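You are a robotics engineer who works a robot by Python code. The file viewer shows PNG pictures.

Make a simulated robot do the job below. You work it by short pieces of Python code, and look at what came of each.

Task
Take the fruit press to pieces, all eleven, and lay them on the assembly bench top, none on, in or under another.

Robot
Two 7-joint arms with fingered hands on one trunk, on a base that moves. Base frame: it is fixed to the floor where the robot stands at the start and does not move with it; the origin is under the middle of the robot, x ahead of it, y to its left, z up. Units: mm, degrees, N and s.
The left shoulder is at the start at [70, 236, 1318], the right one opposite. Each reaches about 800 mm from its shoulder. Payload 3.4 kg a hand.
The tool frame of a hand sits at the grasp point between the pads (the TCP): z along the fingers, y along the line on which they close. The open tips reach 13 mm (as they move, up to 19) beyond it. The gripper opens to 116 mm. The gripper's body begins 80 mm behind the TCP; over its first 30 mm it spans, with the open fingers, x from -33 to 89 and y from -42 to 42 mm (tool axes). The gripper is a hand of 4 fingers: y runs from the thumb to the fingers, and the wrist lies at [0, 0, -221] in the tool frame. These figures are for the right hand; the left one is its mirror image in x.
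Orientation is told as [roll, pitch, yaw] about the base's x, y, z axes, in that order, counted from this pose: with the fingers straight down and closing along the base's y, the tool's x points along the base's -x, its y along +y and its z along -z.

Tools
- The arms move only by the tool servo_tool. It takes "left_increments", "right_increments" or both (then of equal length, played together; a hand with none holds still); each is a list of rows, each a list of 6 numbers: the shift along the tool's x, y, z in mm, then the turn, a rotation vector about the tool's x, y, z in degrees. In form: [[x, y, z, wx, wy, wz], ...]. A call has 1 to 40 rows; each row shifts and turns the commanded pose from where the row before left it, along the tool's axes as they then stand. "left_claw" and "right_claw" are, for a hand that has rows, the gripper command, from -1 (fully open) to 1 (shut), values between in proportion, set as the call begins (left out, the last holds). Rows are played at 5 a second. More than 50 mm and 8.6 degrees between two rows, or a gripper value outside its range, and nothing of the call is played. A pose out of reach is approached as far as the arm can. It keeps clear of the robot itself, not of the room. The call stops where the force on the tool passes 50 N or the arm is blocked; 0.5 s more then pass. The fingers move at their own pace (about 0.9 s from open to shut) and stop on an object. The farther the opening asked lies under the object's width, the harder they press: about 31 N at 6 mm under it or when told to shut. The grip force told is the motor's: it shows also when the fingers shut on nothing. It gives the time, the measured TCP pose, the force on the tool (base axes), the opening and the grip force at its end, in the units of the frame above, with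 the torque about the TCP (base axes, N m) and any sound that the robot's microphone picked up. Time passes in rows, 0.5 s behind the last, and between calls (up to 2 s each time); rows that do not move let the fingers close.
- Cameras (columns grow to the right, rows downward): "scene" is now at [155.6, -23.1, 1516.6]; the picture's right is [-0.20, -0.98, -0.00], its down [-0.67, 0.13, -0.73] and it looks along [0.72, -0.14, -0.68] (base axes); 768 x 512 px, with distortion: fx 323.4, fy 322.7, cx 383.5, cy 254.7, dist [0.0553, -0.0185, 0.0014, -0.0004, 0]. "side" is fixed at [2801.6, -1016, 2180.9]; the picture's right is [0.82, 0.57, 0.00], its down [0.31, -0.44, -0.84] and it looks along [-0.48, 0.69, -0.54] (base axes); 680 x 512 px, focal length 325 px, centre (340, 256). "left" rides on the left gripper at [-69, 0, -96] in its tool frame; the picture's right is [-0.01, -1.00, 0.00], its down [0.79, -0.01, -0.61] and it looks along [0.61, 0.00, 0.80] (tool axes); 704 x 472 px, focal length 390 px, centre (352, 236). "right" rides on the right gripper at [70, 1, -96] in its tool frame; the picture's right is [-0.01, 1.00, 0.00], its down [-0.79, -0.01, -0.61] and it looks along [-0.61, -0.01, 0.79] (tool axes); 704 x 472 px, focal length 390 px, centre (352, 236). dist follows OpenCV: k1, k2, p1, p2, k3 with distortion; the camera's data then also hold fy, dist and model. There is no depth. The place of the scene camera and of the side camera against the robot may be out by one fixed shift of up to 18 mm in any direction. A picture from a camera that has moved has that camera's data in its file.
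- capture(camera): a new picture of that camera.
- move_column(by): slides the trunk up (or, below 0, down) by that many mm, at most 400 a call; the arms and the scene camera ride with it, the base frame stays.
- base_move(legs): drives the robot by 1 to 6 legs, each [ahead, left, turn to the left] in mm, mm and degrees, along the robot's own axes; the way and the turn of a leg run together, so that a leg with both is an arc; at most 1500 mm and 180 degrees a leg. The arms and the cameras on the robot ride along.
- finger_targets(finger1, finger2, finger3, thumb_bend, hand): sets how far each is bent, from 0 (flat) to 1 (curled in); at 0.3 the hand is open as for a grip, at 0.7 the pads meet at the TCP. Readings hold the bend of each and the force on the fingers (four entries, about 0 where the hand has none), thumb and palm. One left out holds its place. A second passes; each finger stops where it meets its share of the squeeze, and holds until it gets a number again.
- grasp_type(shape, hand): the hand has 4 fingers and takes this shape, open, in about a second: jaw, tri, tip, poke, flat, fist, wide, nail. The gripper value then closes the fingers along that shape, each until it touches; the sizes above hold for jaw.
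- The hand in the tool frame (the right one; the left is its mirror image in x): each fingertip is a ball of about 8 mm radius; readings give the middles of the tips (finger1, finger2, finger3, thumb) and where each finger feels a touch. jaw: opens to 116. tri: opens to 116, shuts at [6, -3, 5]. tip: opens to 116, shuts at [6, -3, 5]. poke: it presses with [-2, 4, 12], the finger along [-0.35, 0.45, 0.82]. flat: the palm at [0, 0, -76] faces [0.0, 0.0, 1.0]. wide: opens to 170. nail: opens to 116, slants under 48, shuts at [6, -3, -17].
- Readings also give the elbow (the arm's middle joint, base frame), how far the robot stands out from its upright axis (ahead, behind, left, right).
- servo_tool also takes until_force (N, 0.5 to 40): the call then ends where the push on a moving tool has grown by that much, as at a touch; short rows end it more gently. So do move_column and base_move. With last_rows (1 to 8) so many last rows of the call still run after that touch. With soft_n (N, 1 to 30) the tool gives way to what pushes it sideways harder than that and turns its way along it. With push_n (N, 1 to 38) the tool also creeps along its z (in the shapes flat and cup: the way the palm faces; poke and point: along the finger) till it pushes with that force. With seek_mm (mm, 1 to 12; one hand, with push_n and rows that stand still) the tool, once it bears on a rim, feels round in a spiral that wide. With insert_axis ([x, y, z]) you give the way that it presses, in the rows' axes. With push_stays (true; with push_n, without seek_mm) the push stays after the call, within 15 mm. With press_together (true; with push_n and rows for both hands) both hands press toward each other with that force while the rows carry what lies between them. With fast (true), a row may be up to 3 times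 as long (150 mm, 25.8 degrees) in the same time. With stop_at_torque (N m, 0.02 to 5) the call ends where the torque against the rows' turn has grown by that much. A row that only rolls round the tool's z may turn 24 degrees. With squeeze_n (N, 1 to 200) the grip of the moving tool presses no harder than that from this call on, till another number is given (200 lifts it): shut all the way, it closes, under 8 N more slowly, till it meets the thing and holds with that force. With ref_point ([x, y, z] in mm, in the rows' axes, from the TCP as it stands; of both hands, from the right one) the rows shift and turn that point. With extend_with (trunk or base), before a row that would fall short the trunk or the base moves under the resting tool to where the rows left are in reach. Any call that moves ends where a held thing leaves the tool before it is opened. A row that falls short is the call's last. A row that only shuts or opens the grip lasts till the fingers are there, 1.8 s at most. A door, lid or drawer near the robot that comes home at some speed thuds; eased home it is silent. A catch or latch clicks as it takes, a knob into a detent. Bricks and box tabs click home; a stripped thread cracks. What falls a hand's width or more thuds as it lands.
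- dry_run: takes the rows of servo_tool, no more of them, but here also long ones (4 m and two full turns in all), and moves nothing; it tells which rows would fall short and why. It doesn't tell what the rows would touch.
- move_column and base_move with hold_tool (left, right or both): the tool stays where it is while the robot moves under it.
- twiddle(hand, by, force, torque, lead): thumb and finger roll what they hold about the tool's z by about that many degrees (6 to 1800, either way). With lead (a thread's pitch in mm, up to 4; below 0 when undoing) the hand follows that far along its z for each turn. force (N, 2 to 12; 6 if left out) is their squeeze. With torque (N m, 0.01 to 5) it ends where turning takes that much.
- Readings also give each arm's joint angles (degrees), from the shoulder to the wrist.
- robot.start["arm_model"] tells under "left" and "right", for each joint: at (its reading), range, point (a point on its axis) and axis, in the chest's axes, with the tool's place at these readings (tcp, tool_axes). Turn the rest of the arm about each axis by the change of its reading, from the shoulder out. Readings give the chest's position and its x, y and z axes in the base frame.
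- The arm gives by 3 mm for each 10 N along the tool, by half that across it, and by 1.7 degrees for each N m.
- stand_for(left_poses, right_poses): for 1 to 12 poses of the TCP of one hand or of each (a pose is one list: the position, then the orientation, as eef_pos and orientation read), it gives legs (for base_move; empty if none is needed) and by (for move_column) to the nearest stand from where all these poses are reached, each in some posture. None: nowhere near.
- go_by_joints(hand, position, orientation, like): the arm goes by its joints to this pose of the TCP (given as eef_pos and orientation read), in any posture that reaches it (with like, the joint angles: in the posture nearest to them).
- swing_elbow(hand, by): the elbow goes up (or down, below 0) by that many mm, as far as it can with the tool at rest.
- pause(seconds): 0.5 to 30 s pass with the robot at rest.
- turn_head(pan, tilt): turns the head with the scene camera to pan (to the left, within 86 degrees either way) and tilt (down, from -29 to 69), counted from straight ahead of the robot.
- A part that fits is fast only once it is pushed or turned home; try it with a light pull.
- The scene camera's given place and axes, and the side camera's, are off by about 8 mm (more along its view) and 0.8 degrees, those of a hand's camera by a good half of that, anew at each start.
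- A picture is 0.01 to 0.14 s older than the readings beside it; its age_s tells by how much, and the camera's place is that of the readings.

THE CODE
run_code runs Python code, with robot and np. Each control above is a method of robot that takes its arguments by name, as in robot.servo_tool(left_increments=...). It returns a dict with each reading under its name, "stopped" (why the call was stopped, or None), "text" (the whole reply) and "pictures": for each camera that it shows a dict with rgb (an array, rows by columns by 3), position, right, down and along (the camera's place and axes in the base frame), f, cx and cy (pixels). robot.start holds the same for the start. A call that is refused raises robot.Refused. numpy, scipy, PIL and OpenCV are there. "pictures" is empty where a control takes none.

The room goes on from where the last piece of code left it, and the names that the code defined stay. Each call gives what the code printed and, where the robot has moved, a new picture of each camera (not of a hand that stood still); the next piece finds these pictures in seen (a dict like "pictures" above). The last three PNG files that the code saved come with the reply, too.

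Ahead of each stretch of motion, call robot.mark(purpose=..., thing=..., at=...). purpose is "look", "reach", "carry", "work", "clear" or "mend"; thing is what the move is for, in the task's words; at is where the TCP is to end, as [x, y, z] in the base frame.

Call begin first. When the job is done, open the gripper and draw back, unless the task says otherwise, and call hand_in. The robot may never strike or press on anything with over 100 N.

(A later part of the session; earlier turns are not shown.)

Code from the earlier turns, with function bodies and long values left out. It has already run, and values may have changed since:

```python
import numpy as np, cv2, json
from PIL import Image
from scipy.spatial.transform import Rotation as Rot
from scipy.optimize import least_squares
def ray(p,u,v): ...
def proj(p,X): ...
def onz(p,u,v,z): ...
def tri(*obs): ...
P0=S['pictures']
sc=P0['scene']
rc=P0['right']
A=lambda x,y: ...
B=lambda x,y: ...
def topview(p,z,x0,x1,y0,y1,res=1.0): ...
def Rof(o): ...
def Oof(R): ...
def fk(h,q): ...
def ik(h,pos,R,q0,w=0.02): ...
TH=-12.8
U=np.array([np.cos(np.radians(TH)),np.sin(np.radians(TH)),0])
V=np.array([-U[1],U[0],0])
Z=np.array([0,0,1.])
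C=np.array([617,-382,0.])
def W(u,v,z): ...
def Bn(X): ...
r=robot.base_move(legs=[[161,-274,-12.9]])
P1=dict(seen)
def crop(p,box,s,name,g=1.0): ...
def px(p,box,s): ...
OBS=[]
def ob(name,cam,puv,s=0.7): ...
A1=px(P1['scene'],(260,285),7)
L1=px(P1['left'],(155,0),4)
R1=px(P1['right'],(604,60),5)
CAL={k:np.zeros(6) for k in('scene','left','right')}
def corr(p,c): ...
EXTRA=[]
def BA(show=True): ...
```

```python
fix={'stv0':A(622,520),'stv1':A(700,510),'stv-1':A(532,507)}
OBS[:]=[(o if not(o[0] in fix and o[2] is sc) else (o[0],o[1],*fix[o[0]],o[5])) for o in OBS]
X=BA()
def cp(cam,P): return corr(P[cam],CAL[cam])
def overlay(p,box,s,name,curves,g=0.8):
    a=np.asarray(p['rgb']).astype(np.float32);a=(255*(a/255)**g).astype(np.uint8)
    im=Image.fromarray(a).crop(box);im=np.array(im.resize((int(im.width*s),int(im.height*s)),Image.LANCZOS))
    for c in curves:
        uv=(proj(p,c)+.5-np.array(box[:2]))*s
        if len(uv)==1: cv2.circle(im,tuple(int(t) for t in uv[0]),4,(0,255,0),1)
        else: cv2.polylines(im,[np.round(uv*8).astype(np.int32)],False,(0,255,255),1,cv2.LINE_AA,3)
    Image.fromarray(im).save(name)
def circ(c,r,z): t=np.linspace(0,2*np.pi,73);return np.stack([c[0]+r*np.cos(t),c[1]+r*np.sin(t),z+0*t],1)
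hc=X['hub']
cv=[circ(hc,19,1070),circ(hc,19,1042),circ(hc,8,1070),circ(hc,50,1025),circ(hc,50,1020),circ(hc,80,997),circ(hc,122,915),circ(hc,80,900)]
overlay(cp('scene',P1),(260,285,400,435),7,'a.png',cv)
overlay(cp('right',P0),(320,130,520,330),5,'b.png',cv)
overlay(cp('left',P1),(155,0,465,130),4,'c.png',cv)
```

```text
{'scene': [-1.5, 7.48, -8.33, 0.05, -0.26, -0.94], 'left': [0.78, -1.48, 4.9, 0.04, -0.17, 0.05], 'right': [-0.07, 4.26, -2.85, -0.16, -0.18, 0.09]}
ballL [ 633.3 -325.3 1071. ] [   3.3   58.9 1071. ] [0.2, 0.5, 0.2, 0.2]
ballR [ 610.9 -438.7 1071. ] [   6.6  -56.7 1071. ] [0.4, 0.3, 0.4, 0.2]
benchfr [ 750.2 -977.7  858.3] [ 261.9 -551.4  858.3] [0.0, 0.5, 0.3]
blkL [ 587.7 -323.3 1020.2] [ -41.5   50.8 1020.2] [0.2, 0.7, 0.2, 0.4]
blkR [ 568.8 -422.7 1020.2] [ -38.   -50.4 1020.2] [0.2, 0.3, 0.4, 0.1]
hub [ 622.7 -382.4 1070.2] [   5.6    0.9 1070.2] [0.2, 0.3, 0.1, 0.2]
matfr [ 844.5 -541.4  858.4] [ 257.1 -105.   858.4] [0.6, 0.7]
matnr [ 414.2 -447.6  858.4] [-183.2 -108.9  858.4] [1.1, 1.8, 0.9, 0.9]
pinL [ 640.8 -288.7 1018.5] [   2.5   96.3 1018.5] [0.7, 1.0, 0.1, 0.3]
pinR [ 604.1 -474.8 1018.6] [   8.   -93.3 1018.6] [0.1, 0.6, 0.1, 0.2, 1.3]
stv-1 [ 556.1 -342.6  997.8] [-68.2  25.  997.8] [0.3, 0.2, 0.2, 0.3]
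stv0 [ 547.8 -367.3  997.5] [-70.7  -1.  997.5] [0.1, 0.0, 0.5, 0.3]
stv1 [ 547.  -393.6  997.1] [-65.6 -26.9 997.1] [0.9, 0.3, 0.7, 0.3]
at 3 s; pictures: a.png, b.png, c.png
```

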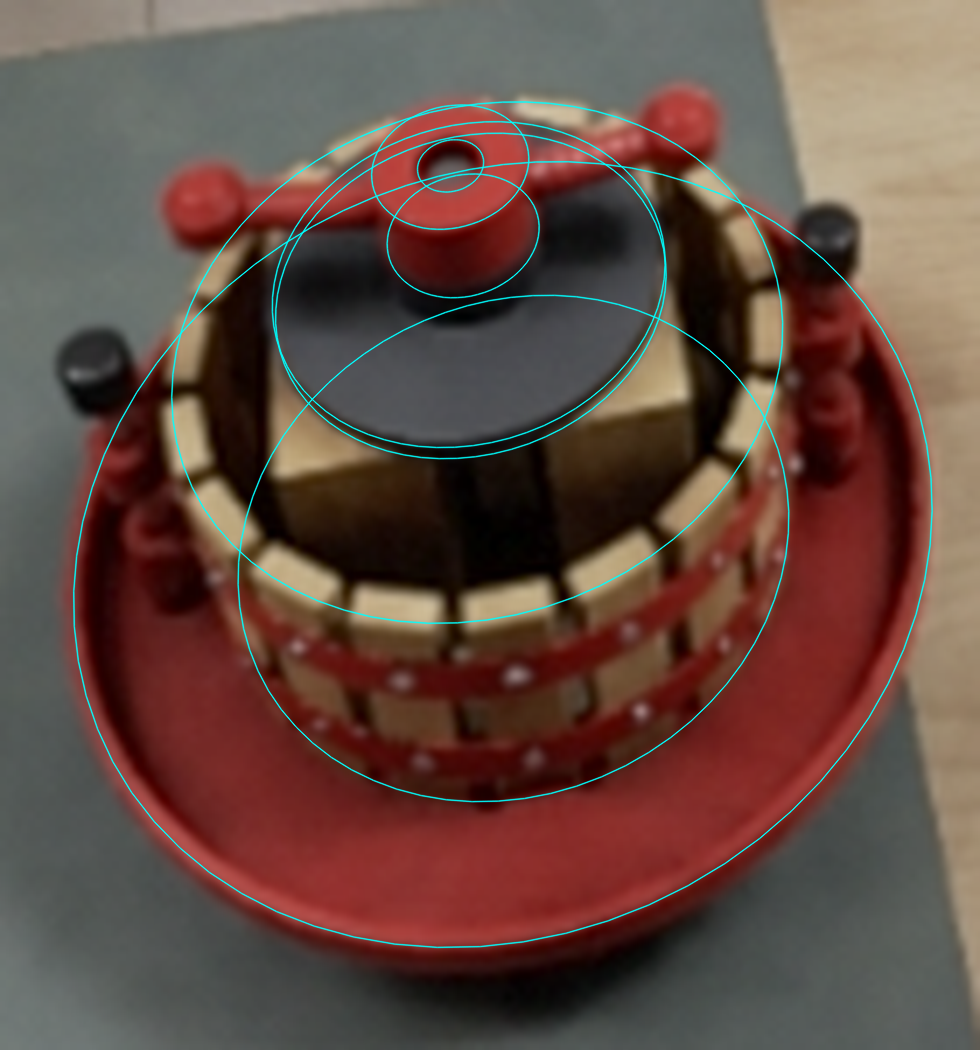

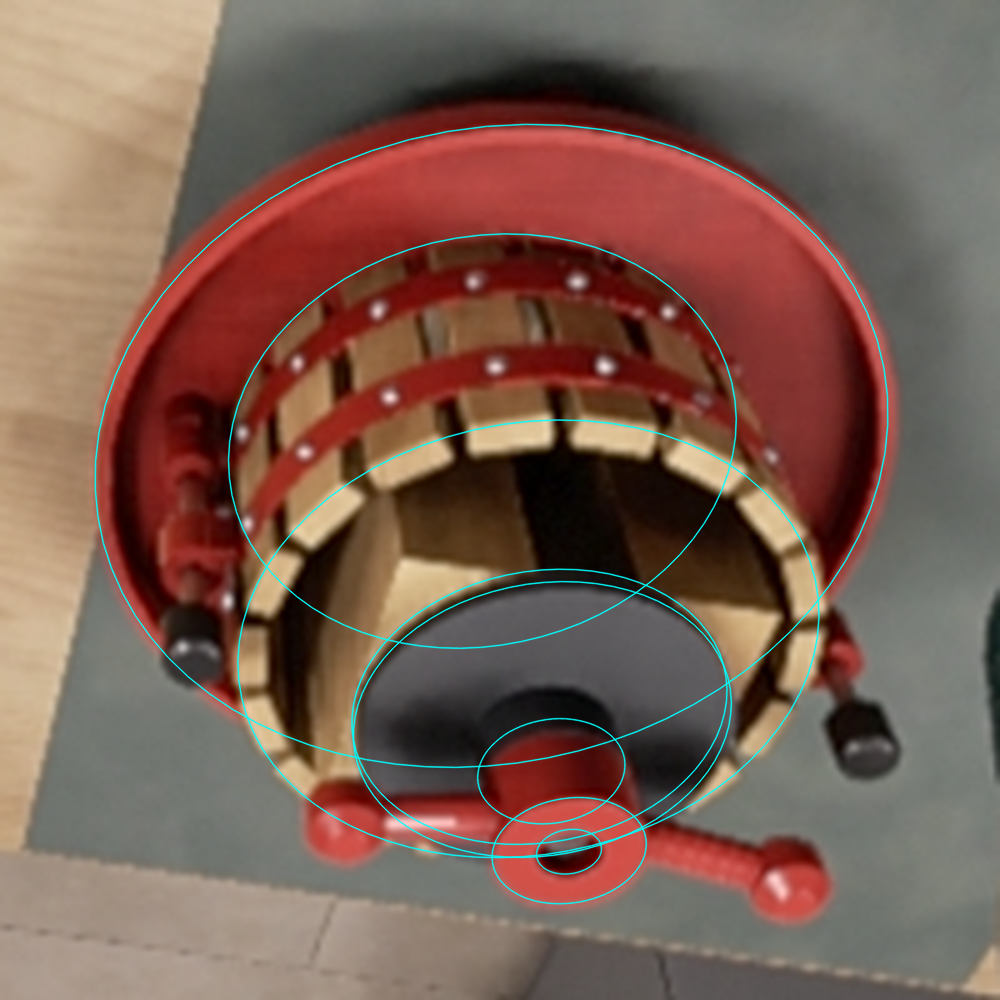

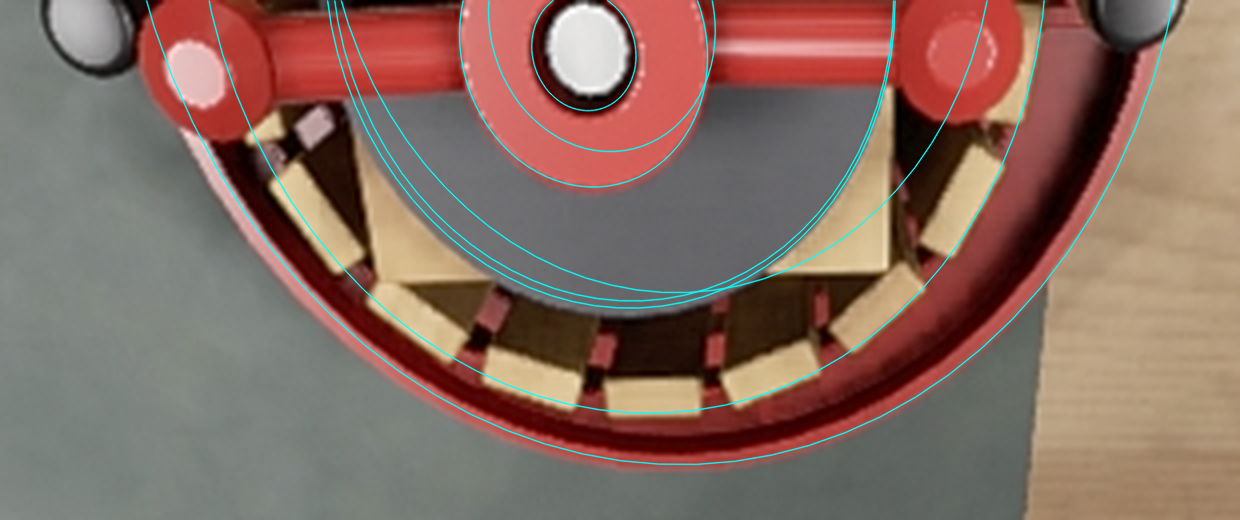

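```python
from scipy.spatial.transform import Slerp
ST={'r':r}
def pose(h):
    r=ST['r'];return np.array(r[h+'_eef_pos'],float),Rof(r[h+'_orientation'])
def Ry(yaw): return Rof([0,0,yaw])
def dense(p0,R0_,wps,blend=30):
    P=[np.array(p0,float)]+[np.array(w[0],float) for w in wps];Rs=[R0_]+[w[1] for w in wps]
    bl=[0]+[(w[2] if len(w)>2 else blend) for w in wps]
    sl=Slerp(np.arange(len(P)),Rot.from_matrix(Rs))
    L=[max(np.linalg.norm(P[i+1]-P[i]),1e-6) for i in range(len(P)-1)]
    Q=[np.r_[P[i],i] for i in range(len(P))];out=[Q[0]]
    for i in range(1,len(P)):
        if i<len(P)-1 and bl[i]>0:
            a=Q[i]+(Q[i-1]-Q[i])*min(.5,bl[i]/L[i-1]);b=Q[i]+(Q[i+1]-Q[i])*min(.5,bl[i]/L[i])
            s=out[-1]
            out+=[s+(a-s)*t for t in np.linspace(0,1,60)[1:]]
            out+=[(1-t)**2*a+2*t*(1-t)*Q[i]+t*t*b for t in np.linspace(0,1,40)[1:]]
        else:
            s=out[-1];out+=[s+(Q[i]-s)*t for t in np.linspace(0,1,60)[1:]]
    out=np.array(out);return out[:,:3],sl(np.clip(out[:,3],0,len(P)-1))
def plan(h,wps,v=42,w=8.0,n=None,blend=30,start=None,ramp=(2,3)):
    p0,R0_=start or pose(h)
    P,Rs=dense(p0,R0_,wps,blend)
    c=np.maximum(np.linalg.norm(np.diff(P,axis=0),axis=1)/v,np.degrees((Rs[:-1].inv()*Rs[1:]).magnitude())/w)+1e-9
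    s=np.r_[0,np.cumsum(c)];T=s[-1]
    def wts(n): k=np.arange(1,n+1);return np.minimum(1,np.minimum(k/(ramp[0]+.5),(n+1-k)/(ramp[1]+.5)))
    m=1
    while wts(m).sum()<T: m+=1
    if n: m=max(m,n)
    ss=np.clip(np.cumsum(wts(m))/wts(m).sum()*T,0,T)
    Pp=np.stack([np.interp(ss,s,P[:,k]) for k in range(3)],1);Rr=Slerp(s,Rs)(ss).as_matrix()
    rows=[];p,R=p0,R0_
    for a,b in zip(Pp,Rr):
        rows.append(np.r_[R.T@(a-p),np.degrees(Rot.from_matrix(R.T@b).as_rotvec())].round(3).tolist());p,R=a,b
    return rows
def claw(op): return float(np.clip(1-op/58,-1,1))
def rep(r,hs=('left','right')):
    ST['r']=r
    print('t',r['time_s'],'stopped:',r['stopped'],[l for l in r['text'].split('\n') if any(k in l for k in('sound','heard','short','touch'))])
    for h in hs:
        print(' ',h,r[h+'_eef_pos'],'bench',Bn(r[h+'_eef_pos']),r[h+'_orientation'],'F',r[h+'_wrist_force'],'T',r[h+'_wrist_torque'],'open',r[h+'_opening'],'grip',r[h+'_grip_force'],'ff',r[h+'_finger forces'],'q',r[h+'_joint angles'])
    return r
def rows_do(h,rows,op=None,**kw):
    a={h+'_increments':rows}
    if op is not None: a[h+'_claw']=claw(op)
    return rep(robot.servo_tool(**a,**kw),(h,))
def go(h,wps,op=None,v=42,w=8.0,blend=30,ramp=(2,3),**kw): return rows_do(h,plan(h,wps,v,w,blend=blend,ramp=ramp),op,**kw)
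def dry(h,rows): print(robot.dry_run(**{h+'_increments':rows})['text'])
HC=np.array([622.7,-382.4,0]);PY=-11.2
rows=plan('left',[(HC+1115*Z,Ry(PY-90)),(HC+1064*Z,Ry(PY-90))])
print(len(rows));dry('left',rows+[[0,0,0,0,0,-22.5]]*14)
```

```text
15
left hand would fall short: row 29 (row 29: joint 3, 7 at its end (1 is at the shoulder); short by 2.0 mm and 7.0 degrees; another posture of the arm reaches the last pose; with extend_with the robot looks for a place from which the rows are in reach)
left fingertips at the last pose, as now bent (base frame): [[644.0, -445.0, 1061.0], [675.0, -424.0, 1061.0], [602.0, -314.0, 1061.0], [570.0, -335.0, 1061.0]]
at 3 s; pictures: scene, side
```

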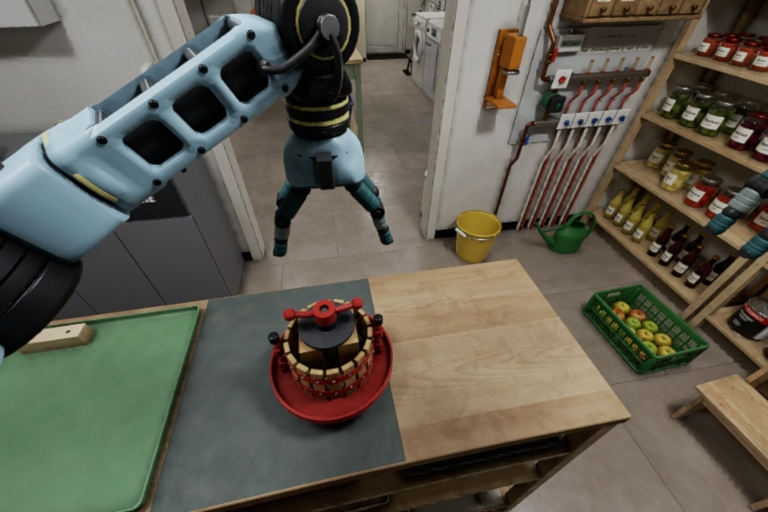

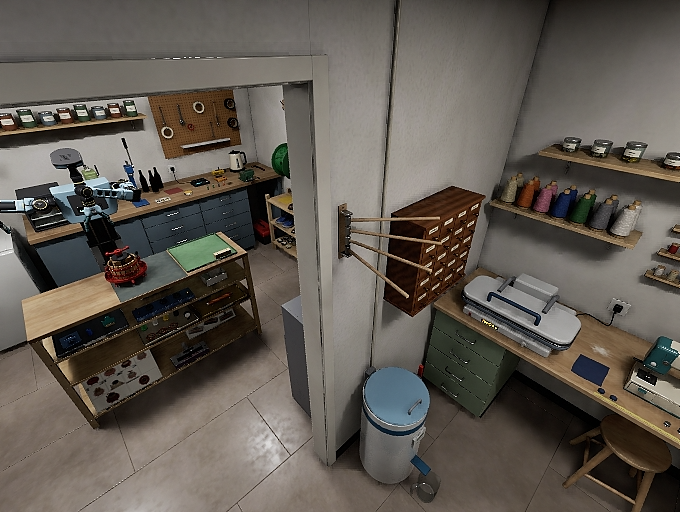

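```python
robot.mark(purpose='reach',thing='handle nut of the fruit press',at=[622.7,-382.4,1064])
r=go('left',[(HC+1108*Z,Ry(PY-90))],op=60)
print(r['left_fingertips'])
```

```text
t 6.6 stopped: None []
  left [622.8, -379.2, 1110.8] bench [   5.     4.  1110.8] [0.0, 0.0, -101.1] F [-0.2, 0.3, 0.2] T [0.0, 0.01, -0.03] open 60.2 grip 0.1 ff [0.1, 0.0, 0.0, 0.0, 0.1, 0.1] q [89.1, 14.8, -86.1, 78.9, -91.8, 93.2, -114.5]
[[-18.7, 38.6, 5.6], [18.9, 37.4, 4.7], [18.6, -38.2, 6.0], [-19.2, -38.4, 4.7]]
at 7 s; pictures: scene, left, side
```

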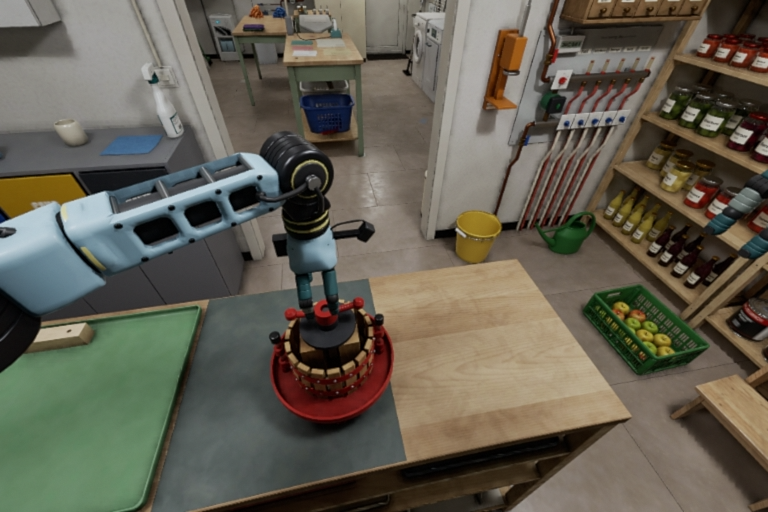

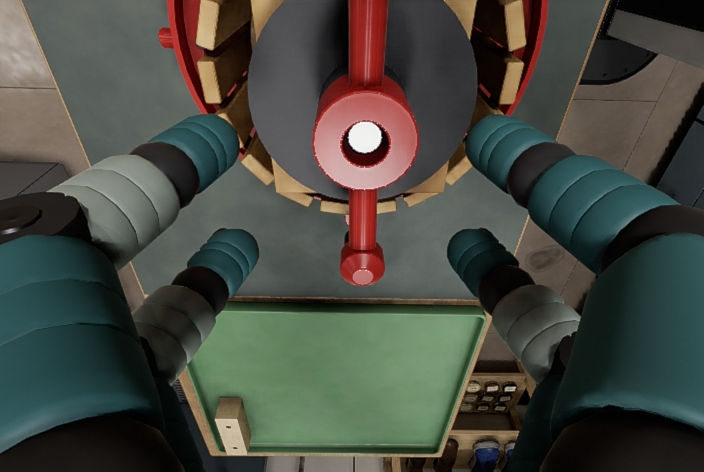

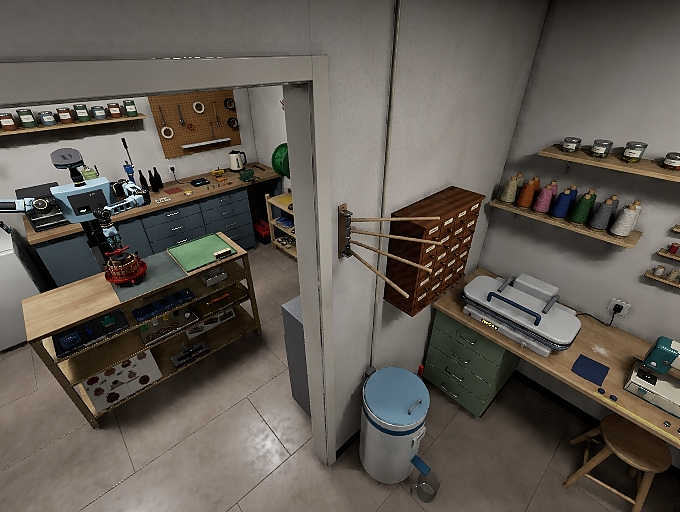

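```python
P2=dict(seen)
def tips(h):
    p,R=pose(h);return [p+R@np.array(t) for t in ST['r'][h+'_fingertips']]
T2=tips('left')
def sph(p,c,r):
    d=np.array(c)-p['position'];d/=np.linalg.norm(d);a=np.cross(d,[0.3,0.5,0.8]);a/=np.linalg.norm(a);b=np.cross(d,a)
    t=np.linspace(0,2*np.pi,49)[:,None];return c+r*(np.cos(t)*a+np.sin(t)*b)
p=cp('left',P2)
overlay(p,(170,40,550,300),3,'a.png',[circ(hc,19.5,1070),circ(hc,8,1070),circ(hc,50,1028),sph(p,X['ballL'],10.5)]+[sph(p,t,8) for t in T2])
crop(P2['left'],(300,70,430,200),8,'b.png',0.8)
p=cp('scene',P2)
overlay(p,(260,250,400,390),7,'c.png',[sph(p,t,8) for t in T2])
```

```text
at 7 s; pictures: a.png, b.png, c.png
```

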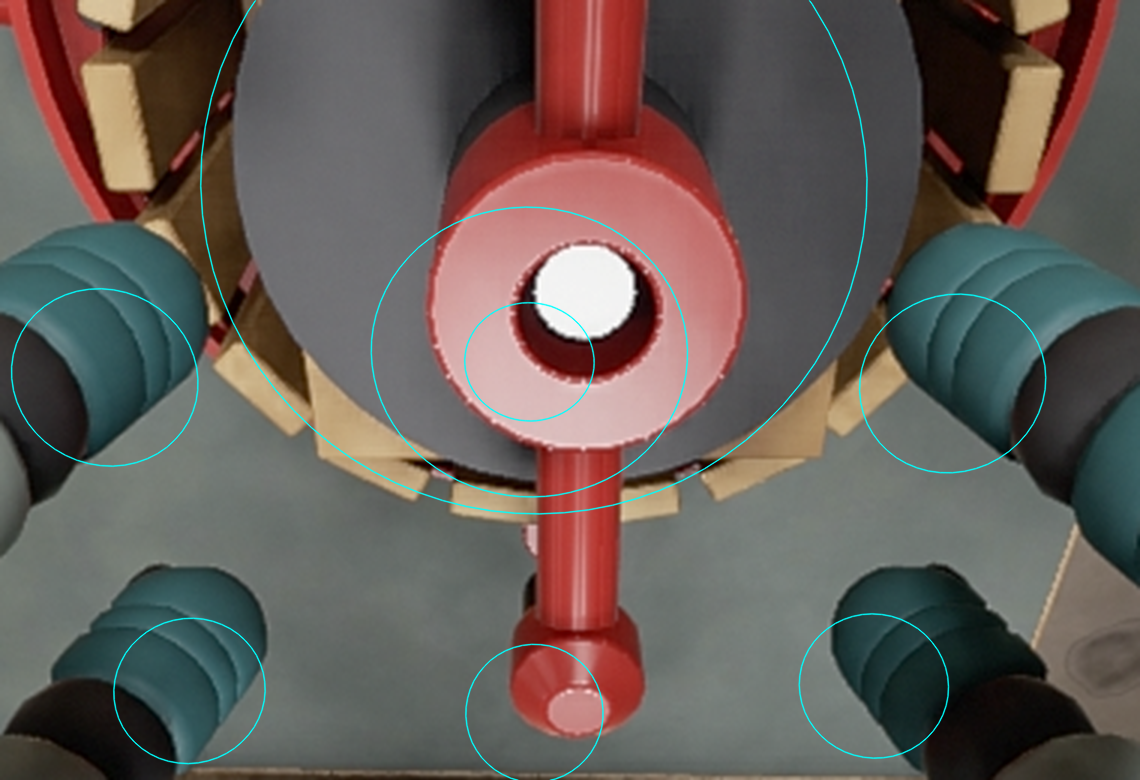

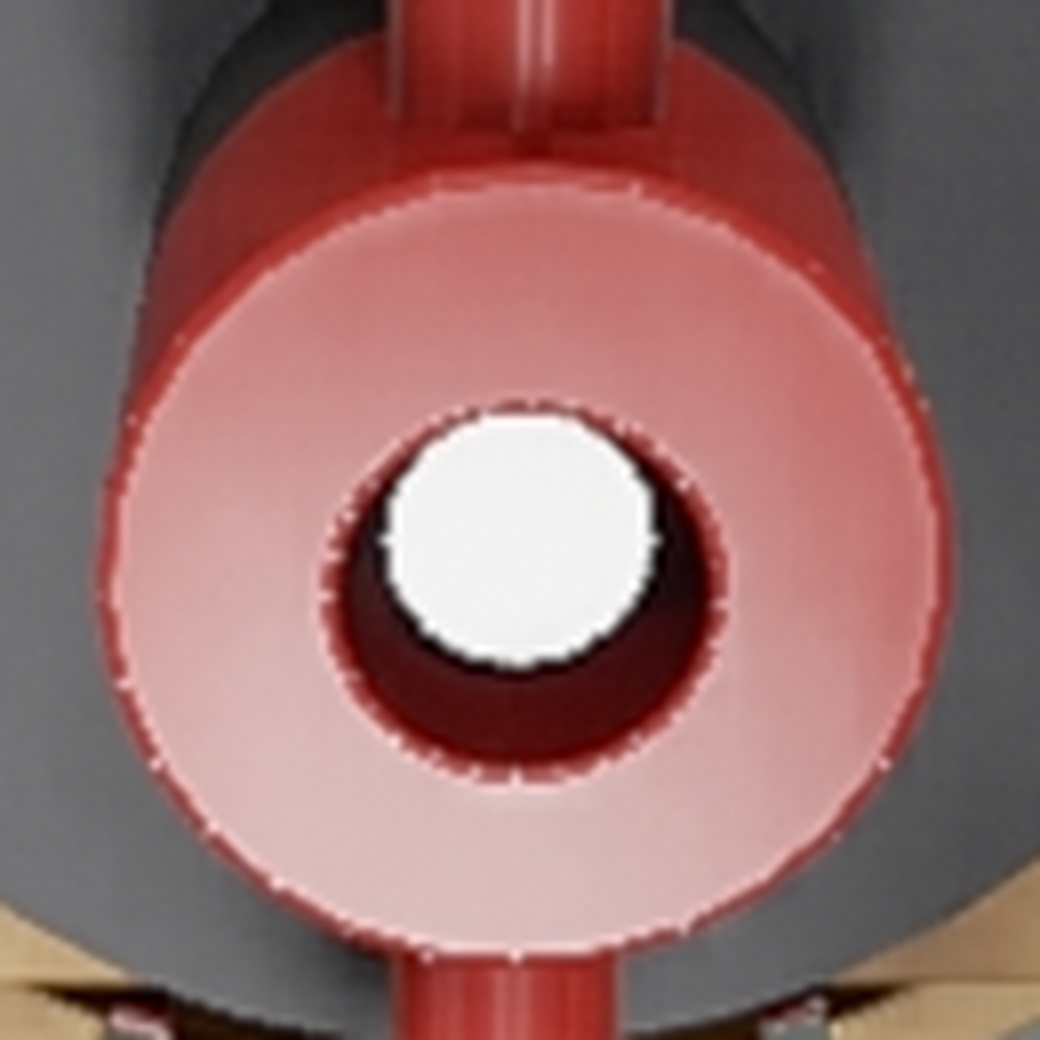

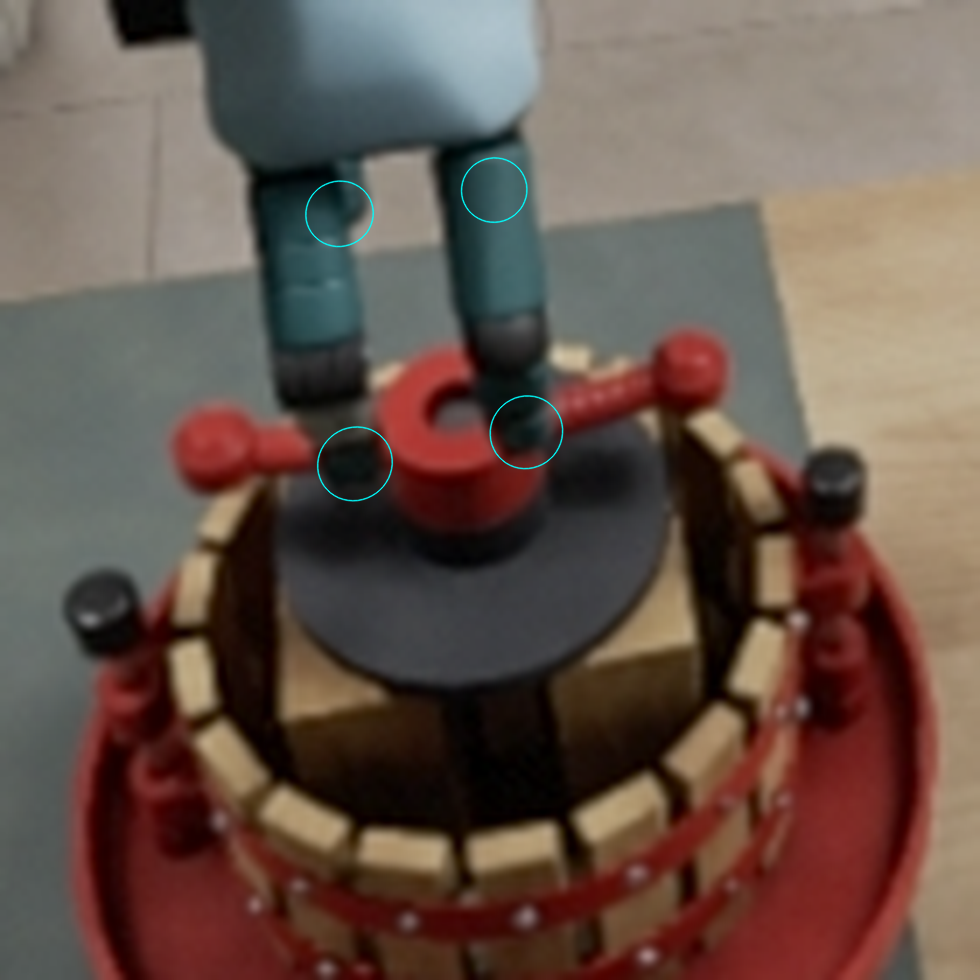

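```python
c=robot.capture(camera='left');print(c['text']);print(c.keys())
p=c['pictures']['left'];print(p['position'],P2['left']['position'],np.abs(p['rgb'].astype(float)-P2['left']['rgb']).mean())
P2['left']=p
pp,RR=pose('left')
print('cam in tool',RR.T@(p['position']-pp),np.round(RR.T@p['right'],3).tolist(),np.round(RR.T@p['down'],3).tolist(),np.round(RR.T@p['along'],3).tolist())
overlay(p,(170,40,550,300),3,'a.png',[circ(hc,19.5,1070),circ(hc,8,1070),circ(hc,50,1028),sph(p,X['ballL'],10.5)]+[sph(p,t,8) for t in T2])
```

```text
taken
dict_keys(['stopped', 'text', 'taken', 'pictures'])
[ 608.2 -447.9 1207.1] [ 608.2 -447.9 1207.1] 4.767431665703647
cam in tool [-70.2  -1.1 -96.3] [-0.009, -1.0, 0.002] [0.796, -0.008, -0.605] [0.605, -0.004, 0.796]
at 7 s; pictures: a.png
```

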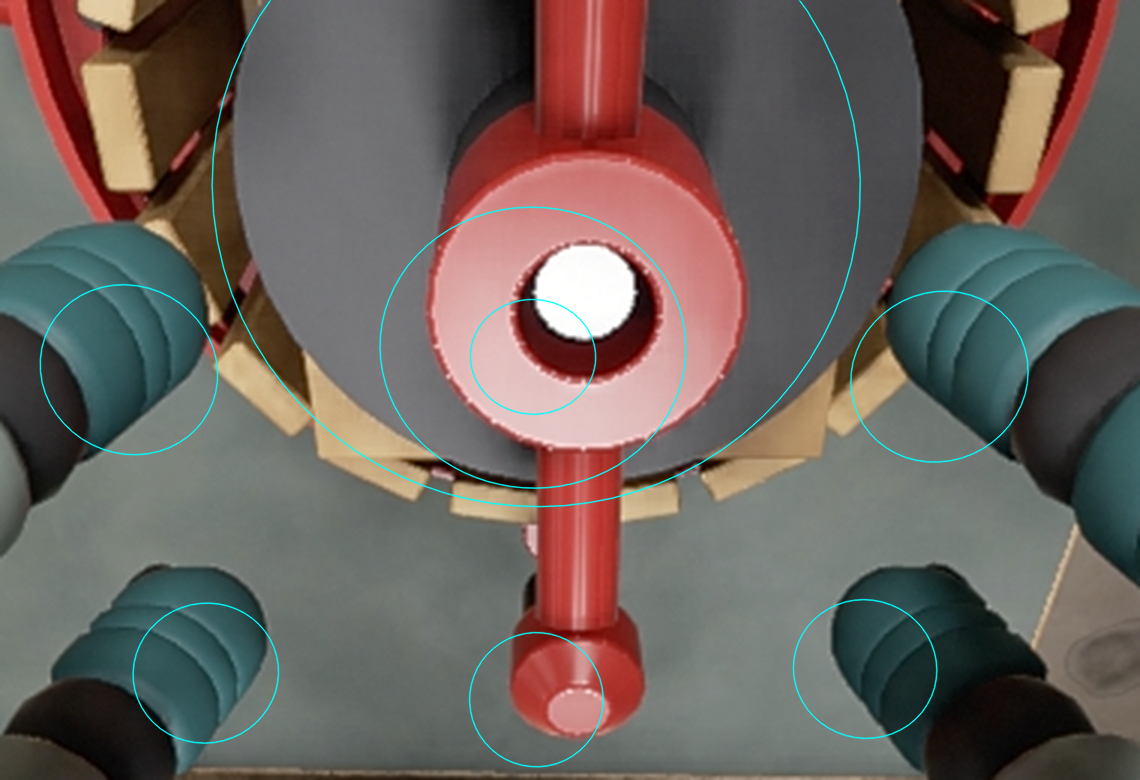

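```python
L2=px(P2['left'],(170,40),3);L2b=px(P2['left'],(300,70),8)
ob('hub','left',L2b(524,585),1);ob('ballL','left',L2(578,678),1.5)
ob('blkL','left',L2(822,457),1);ob('blkLf','left',L2(317,457),1)
ob('spin','left',L2b(521,535),1);ob('spin','left',L1(588,48),0.7)
OBS[:]=[o for o in OBS if o[0]!='blkLf']
# fingertip ends as seen (ball centres)
TIPOBS=[(P2['left'],'left',T2[i],) for i in range(4)]
print(proj(P2['left'],T2))
FT=[]
def BA(show=True):
    names=sorted({o[0] for o in OBS});cams=list(CAL)
    pics={id(o[2]):(o[2],o[1]) for o in OBS};pid=list(pics);p0ids={id(v) for v in P0.values()}
    X0=[tri(*[(corr(o[2],CAL[o[1]]),o[3],o[4]) for o in OBS if o[0]==n])[0] for n in names]
    k0=21+6*len(pid)
    def f(x):
        cal={k:x[6*i:6*i+6] for i,k in enumerate(cams)};X=dict(zip(names,x[k0:].reshape(-1,3)));r=[];cache={}
        for j,i in enumerate(pid):
            q=corr(pics[i][0],cal[pics[i][1]]+x[21+6*j:27+6*j])
            if i in p0ids:
                Rz=Rot.from_euler('z',x[20],degrees=True).as_matrix()
                for k in('position','right','down','along'): q[k]=Rz@q[k]
                q['position']=q['position']+[x[18],x[19],0]
            cache[i]=q
        for n,c,p,u,v,s in OBS: r+=list((proj(cache[id(p)],X[n])[0]-[u,v])/s)
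        for c,p,T,u,v,s in FT: r+=list((proj(corr(p,cal[c]),T)[0]-[u,v])/s)
        for k in cams: r+=list(cal[k]/(np.array([5,5,7,.5,.5,.5])*(1 if k=='scene' else .55)))
        r+=list(x[18:21]/[3,3,.3])+list(x[21:k0]/np.tile([.8,.8,.8,.12,.12,.12],len(pid)))
        for e in EXTRA: r+=list(np.atleast_1d(e(X)))
        return np.array(r)
    s=least_squares(f,np.r_[np.concatenate([CAL[k] for k in cams]),np.zeros(k0-18),np.ravel(X0)],loss='soft_l1',f_scale=2.5,max_nfev=30)
    for i,k in enumerate(cams): CAL[k]=s.x[6*i:6*i+6]
    X=dict(zip(names,s.x[k0:].reshape(-1,3)))
    if show:
        print({k:np.round(v,2).tolist() for k,v in CAL.items()},'odo',s.x[18:21])
        for n in names: print(n,X[n],Bn(X[n]),[round(float(np.hypot(*s.fun[2*i:2*i+2])*o[5]),1) for i,o in enumerate(OBS) if o[0]==n])
    return X
EXTRA.append(lambda X:(X['spin'][:2]-X['hub'][:2])/.3)
X=BA()
hc=X['hub'];p=cp('left',P2)
overlay(p,(170,40,550,300),3,'a.png',[circ(hc,19.5,hc[2]),circ(hc,8,hc[2]),circ(hc,50,1028),sph(p,X['ballL'],10.5)]+[sph(p,t,8) for t in T2])
```

```text
[[213.  163. ]
 [238.3 263.6]
 [457.3 262.3]
 [481.8 165.2]]
{'scene': [-0.0, 9.82, -7.45, -0.14, -0.22, -1.03], 'left': [0.42, 2.73, 9.47, -0.08, -0.01, 0.14], 'right': [0.09, 1.3, -3.76, 0.04, -0.06, 0.03]} odo [ 0.1 -0.8 -0. ]
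ballL [ 626.6 -325.5 1071.4] [  -3.1   57.3 1071.4] [0.3, 0.5, 0.1, 0.2, 0.5]
ballR [ 604.4 -438.1 1071.4] [   0.2  -57.5 1071.4] [0.4, 0.4, 0.4, 0.2]
benchfr [ 742.  -973.4  860.3] [ 252.9 -549.   860.3] [0.1, 0.9, 0.4]
blkL [ 581.4 -323.8 1020.6] [ -47.6   48.9 1020.6] [0.2, 1.1, 0.2, 0.1, 0.9]
blkR [ 562.5 -422.3 1020.8] [ -44.2  -51.4 1020.8] [0.3, 0.4, 0.3, 0.2]
hub [ 616.  -382.1 1070.7] [  -1.    -0.3 1070.7] [0.1, 0.1, 0.1, 0.4, 0.3]
matfr [ 834.5 -539.3  860.6] [ 247.  -105.2  860.6] [0.6, 0.7]
matnr [ 408.6 -447.3  860.6] [-188.7 -109.8  860.6] [1.0, 1.7, 0.8, 1.1]
pinL [ 634.  -289.1 1018.9] [  -4.    94.3 1018.9] [0.6, 0.8, 0.2, 0.2]
pinR [ 597.7 -474.1 1019.1] [   1.6  -94.1 1019.1] [0.2, 0.4, 0.3, 0.2, 0.6]
spin [ 616.  -382.1 1065.3] [  -1.    -0.3 1065.3] [0.2, 0.1]
stv-1 [ 549.8 -342.8  998.8] [-74.2  23.4 998.8] [0.4, 0.2, 0.2, 0.3]
stv0 [ 541.6 -367.4  998.6] [-76.7  -2.4 998.6] [0.2, 0.0, 0.5, 0.2]
stv1 [ 540.8 -393.5  998.2] [-71.7 -28.1 998.2] [0.9, 0.3, 0.7, 0.4]
at 7 s; pictures: a.png
```

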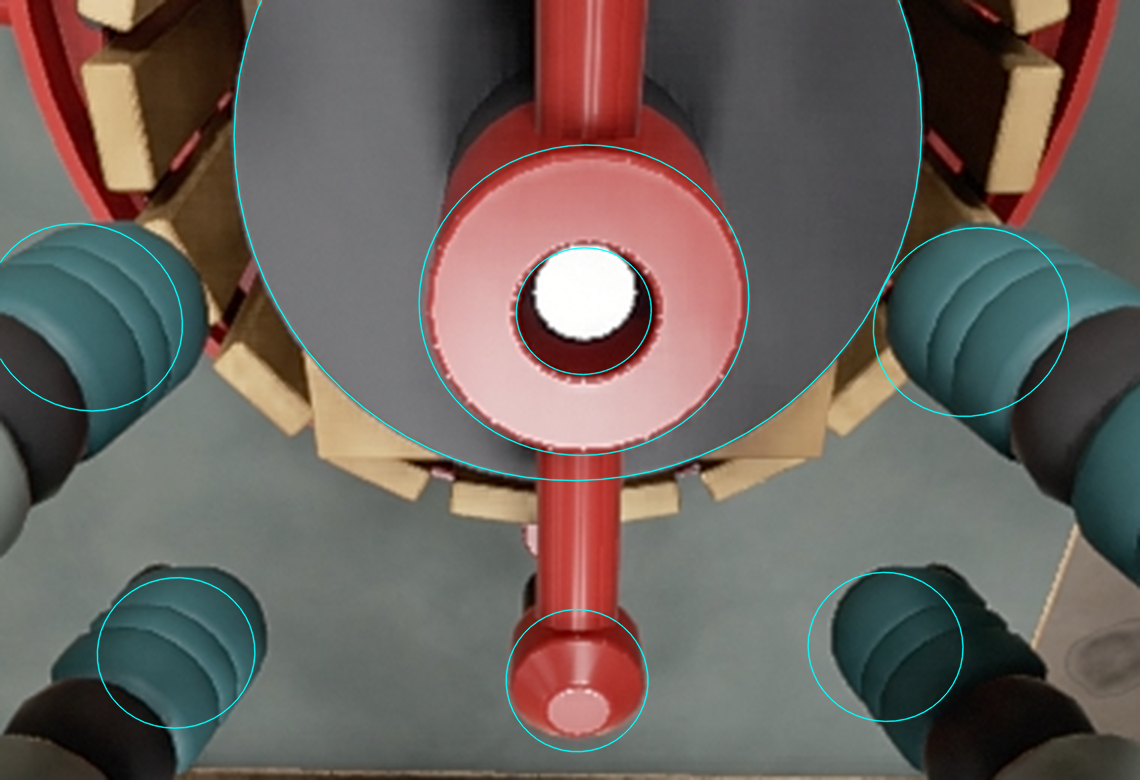

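```python
HC=np.array([616.0,-382.1,0])
robot.mark(purpose='reach',thing='handle nut of the fruit press',at=[616,-382,1062])
r=go('left',[(HC+1092*Z,Ry(PY-90)),(HC+1062*Z,Ry(PY-90))],v=20,blend=10)
r=rows_do('left',[[0]*6],op=0,squeeze_n=25)
print(r['left_fingertips']);print(r['text'])
```

```text
t 8.1 stopped: None []
  left [614.9, -382.9, 1060.8] bench [  -1.8   -1.3 1060.8] [0.1, 0.0, -101.1] F [-0.3, 0.0, -0.7] T [0.0, -0.02, -0.03] open 60.2 grip 0.1 ff [0.0, 0.0, 0.2, 0.1, 0.0, 0.1] q [84.7, 14.5, -89.2, 79.6, -95.1, 88.4, -113.3]
t 10.3 stopped: None ['left_touch: [[-13.9, 9.9, 2.5], [15.0, 12.6, 4.3], [14.4, -12.1, 3.9], [-15.9, -6.3, 0.7]]']
  left [616.8, -382.1, 1061.0] bench [  -0.2   -0.1 1061. ] [0.1, 0.2, -101.1] F [4.6, 0.3, 0.1] T [0.05, -0.1, -0.07] open 14.5 grip 23.7 ff [22.9, 24.5, 22.8, 0.1, 23.6, 0.1] q [84.7, 14.5, -89.2, 79.6, -95.3, 88.4, -113.4]
[[-18.5, 12.0, 3.7], [19.1, 16.2, 4.1], [18.1, -14.1, 4.2], [-20.4, -8.4, 2.0]]
time_s: 10.3
left_eef_pos: [616.8, -382.1, 1061.0]
left_orientation: [0.1, 0.2, -101.1]
left_wrist_force: [4.6, 0.3, 0.1]
left_mean force: [0.3, -0.07, 0.16]
left_wrist_torque: [0.05, -0.1, -0.07]
left_opening: 14.5
left_grip_force: 23.7
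left_shape: jaw
left_bend: [0.68, 0.65, 0.66, 0.67]
left_finger forces: [22.9, 24.5, 22.8, 0.1, 23.6, 0.1]
left_fingertips: [[-18.5, 12.0, 3.7], [19.1, 16.2, 4.1], [18.1, -14.1, 4.2], [-20.4, -8.4, 2.0]]
left_touch: [[-13.9, 9.9, 2.5], [15.0, 12.6, 4.3], [14.4, -12.1, 3.9], [-15.9, -6.3, 0.7]]
left_joint angles: [84.7, 14.5, -89.2, 79.6, -95.3, 88.4, -113.4]
left_elbow: [521.7, -88.6, 1291.3]
right_eef_pos: [345.7, -823.9, 1307.8]
right_orientation: [0.0, 0.2, -12.7]
right_wrist_force: [-0.2, 0.6, 0.0]
right_mean force: [-0.11, -0.12, 0.01]
right_wrist_torque: [0.02, 0.01, 0.04]
right_opening: 116.1
right_grip_force: 0.0
right_shape: jaw
right_bend: [0.3, 0.3, 0.3, 0.3]
right_finger forces: [0.0, 0.0, 0.0, 0.0, 0.1, 0.0]
right_fingertips: [[18.2, 66.1, 5.1], [-19.1, 66.2, 5.1], [-18.6, -65.9, 5.3], [18.9, -66.1, 5.2]]
right_joint angles: [31.6, 104.9, -2.9, 101.0, 109.9, -115.5, -79.0]
right_elbow: [74.3, -783.7, 1388.5]
left joints allow a turn about the tool's z of: [50.0, -300.0]
trunk travel left (down, up): [-825.0, 115.0]
robot x, y, heading: [125.7, -284.6, -12.4]
stands out: [555.0, 263.0, 336.0, 566.0]
chest position: [130.0, -287.9, 1317.6]
chest axes: [[0.9757, -0.2189, -0.0032], [0.2189, 0.9757, 0.0018], [0.0027, -0.0024, 1.0]]
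head pan, tilt: [-11.3, 42.6]
at 10 s; pictures: scene, left, side
```

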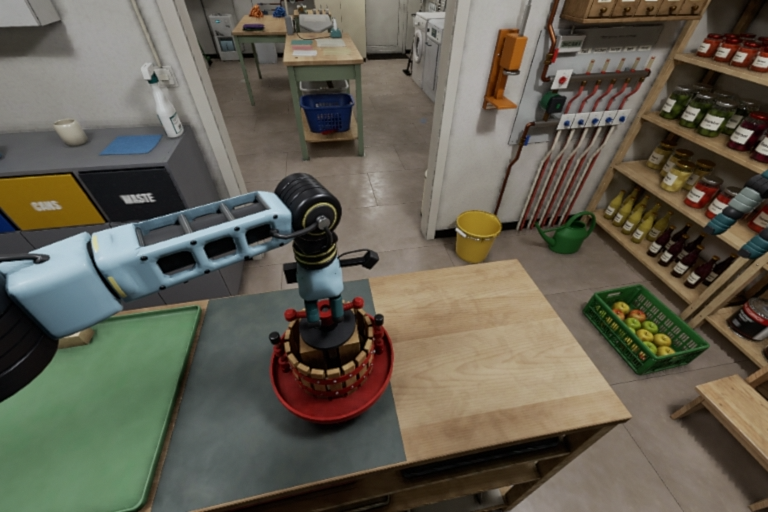

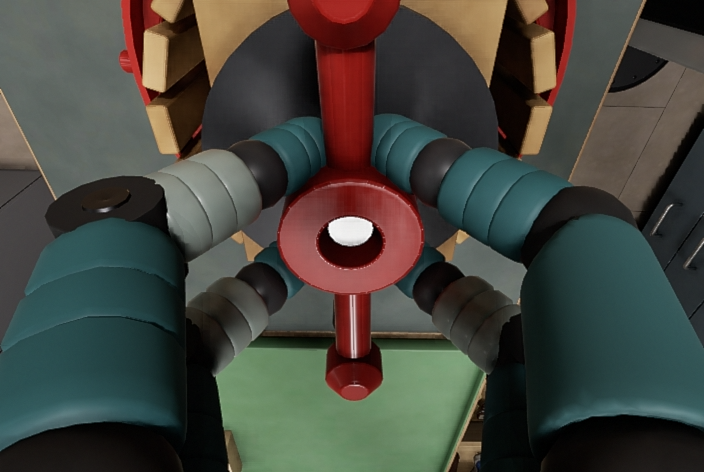

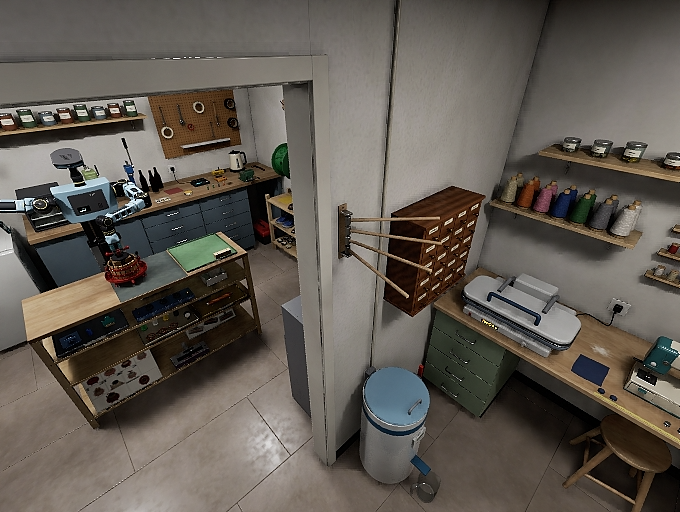

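```python
P3=dict(seen)
robot.mark(purpose='work',thing='handle nut of the fruit press',at=[616,-382,1063])
r=rows_do('left',[[0,0,0,0,0,-3],[0,0,0,0,0,-5]]+[[0,0,-0.08,0,0,-7.4]]*5,stop_at_torque=1.0)
c=robot.capture(camera='scene')['pictures']['scene']
a=np.hstack([P3['scene']['rgb'][280:440,250:410],c['rgb'][280:440,250:410]])
Image.fromarray(a).resize((1280,640),Image.LANCZOS).save('a.png')
```

```text
t 12.5 stopped: None ['left_touch: [[-15.1, 10.1, 3.1], [15.9, 13.2, 3.5], [14.3, -10.8, 2.9], [-16.7, -5.8, 0.7]]']
  left [617.3, -382.8, 1059.6] bench [   0.5   -0.7 1059.6] [0.3, -0.1, -56.4] F [3.4, -0.4, 0.0] T [0.14, 0.03, -0.02] open 14.5 grip 24.8 ff [28.6, 26.6, 24.6, 0.0, 25.2, 0.1] q [84.0, 14.4, -88.2, 79.7, -96.2, 89.1, -68.6]
at 12 s; pictures: scene, left, side, a.png
```

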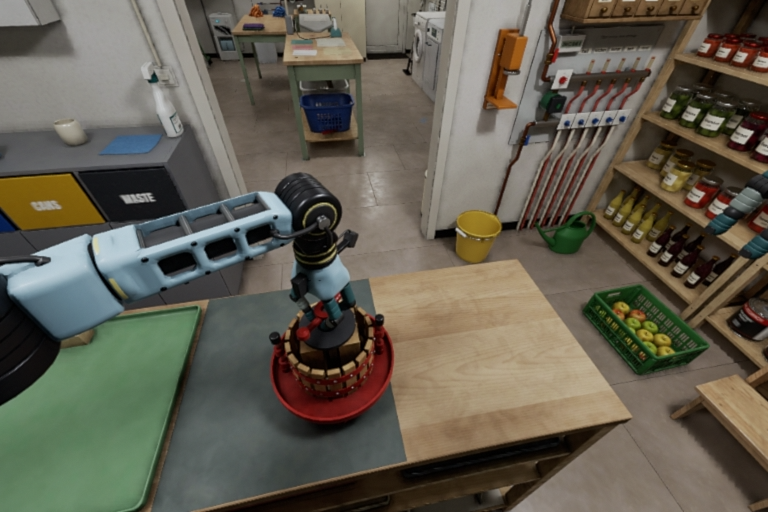

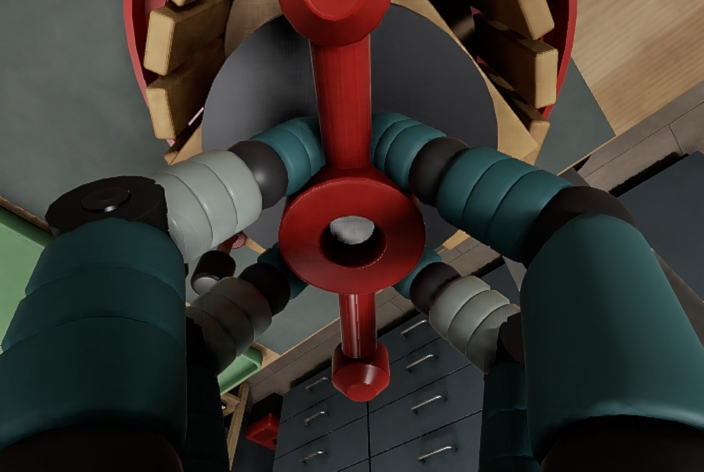

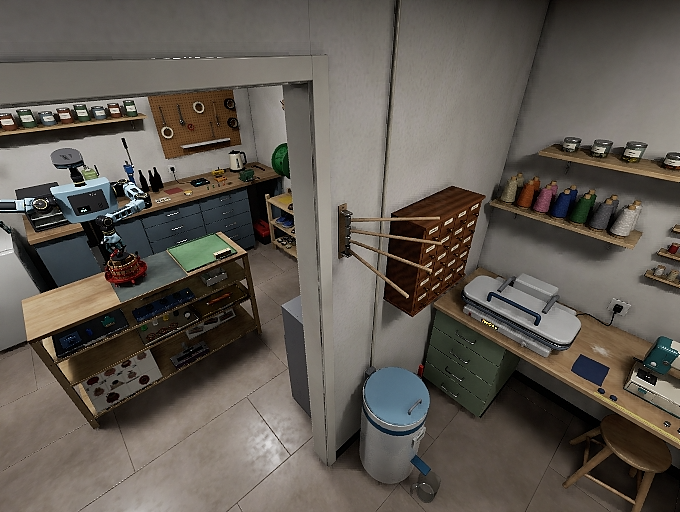

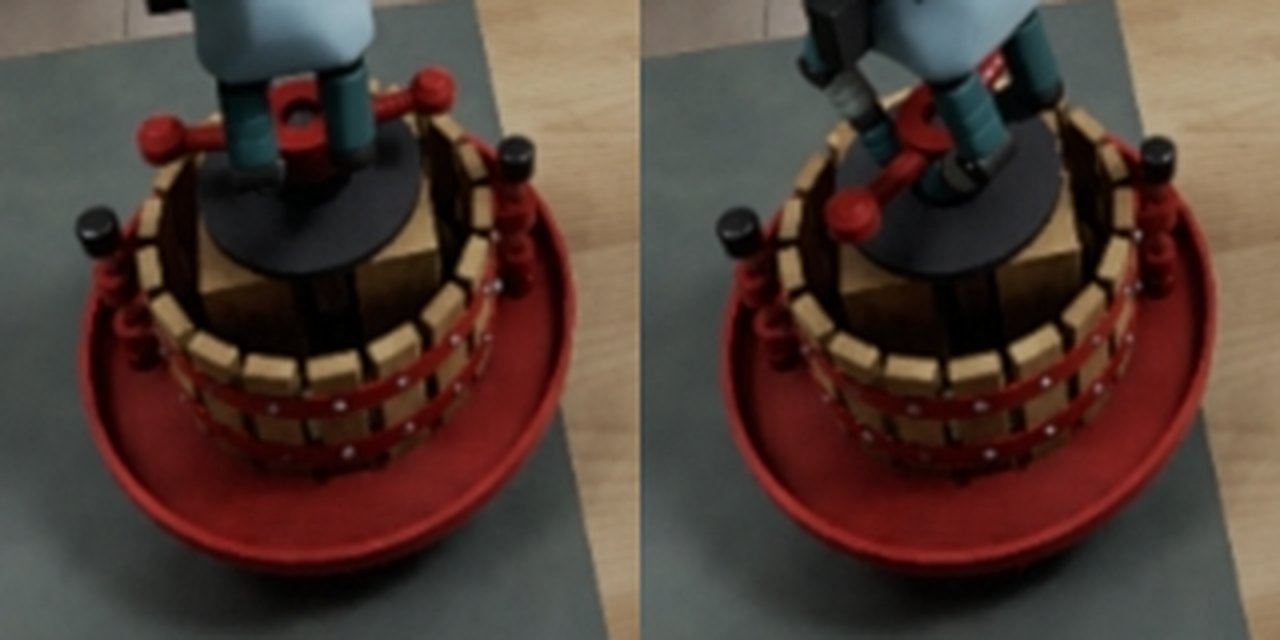

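```python
def turnrows(tot,rise,mx=22.5):
    n=1
    def wts(n): k=np.arange(1,n+1);return np.minimum(1,np.minimum(k/2,(n+1-k)/2.5))
    while wts(n).sum()*mx<abs(tot): n+=1
    w=wts(n)/wts(n).sum()
    return [[0,0,round(-rise*a,3),0,0,round(-tot*a,3)] for a in w]
rows=turnrows(225,2.5)
try:
    r=rows_do('left',rows,stop_at_torque=0.8)
except robot.Refused as e:
    print('refused',e)
```

```text
t 15.4 stopped: None ['left_touch: [[-15.3, 8.7, 2.7], [15.4, 12.4, 2.9], [14.6, -10.9, 4.3], [-17.6, -5.4, 2.7]]']
  left [617.3, -381.6, 1061.5] bench [   0.2    0.5 1061.5] [0.2, 0.4, 168.8] F [4.9, 0.6, -0.4] T [0.01, -0.14, -0.1] open 13.5 grip 24.6 ff [29.8, 31.7, 33.3, 0.0, 33.8, 0.0] q [78.0, 14.3, -80.0, 80.5, -103.1, 94.2, 156.0]
at 15 s; pictures: scene, left, side
```

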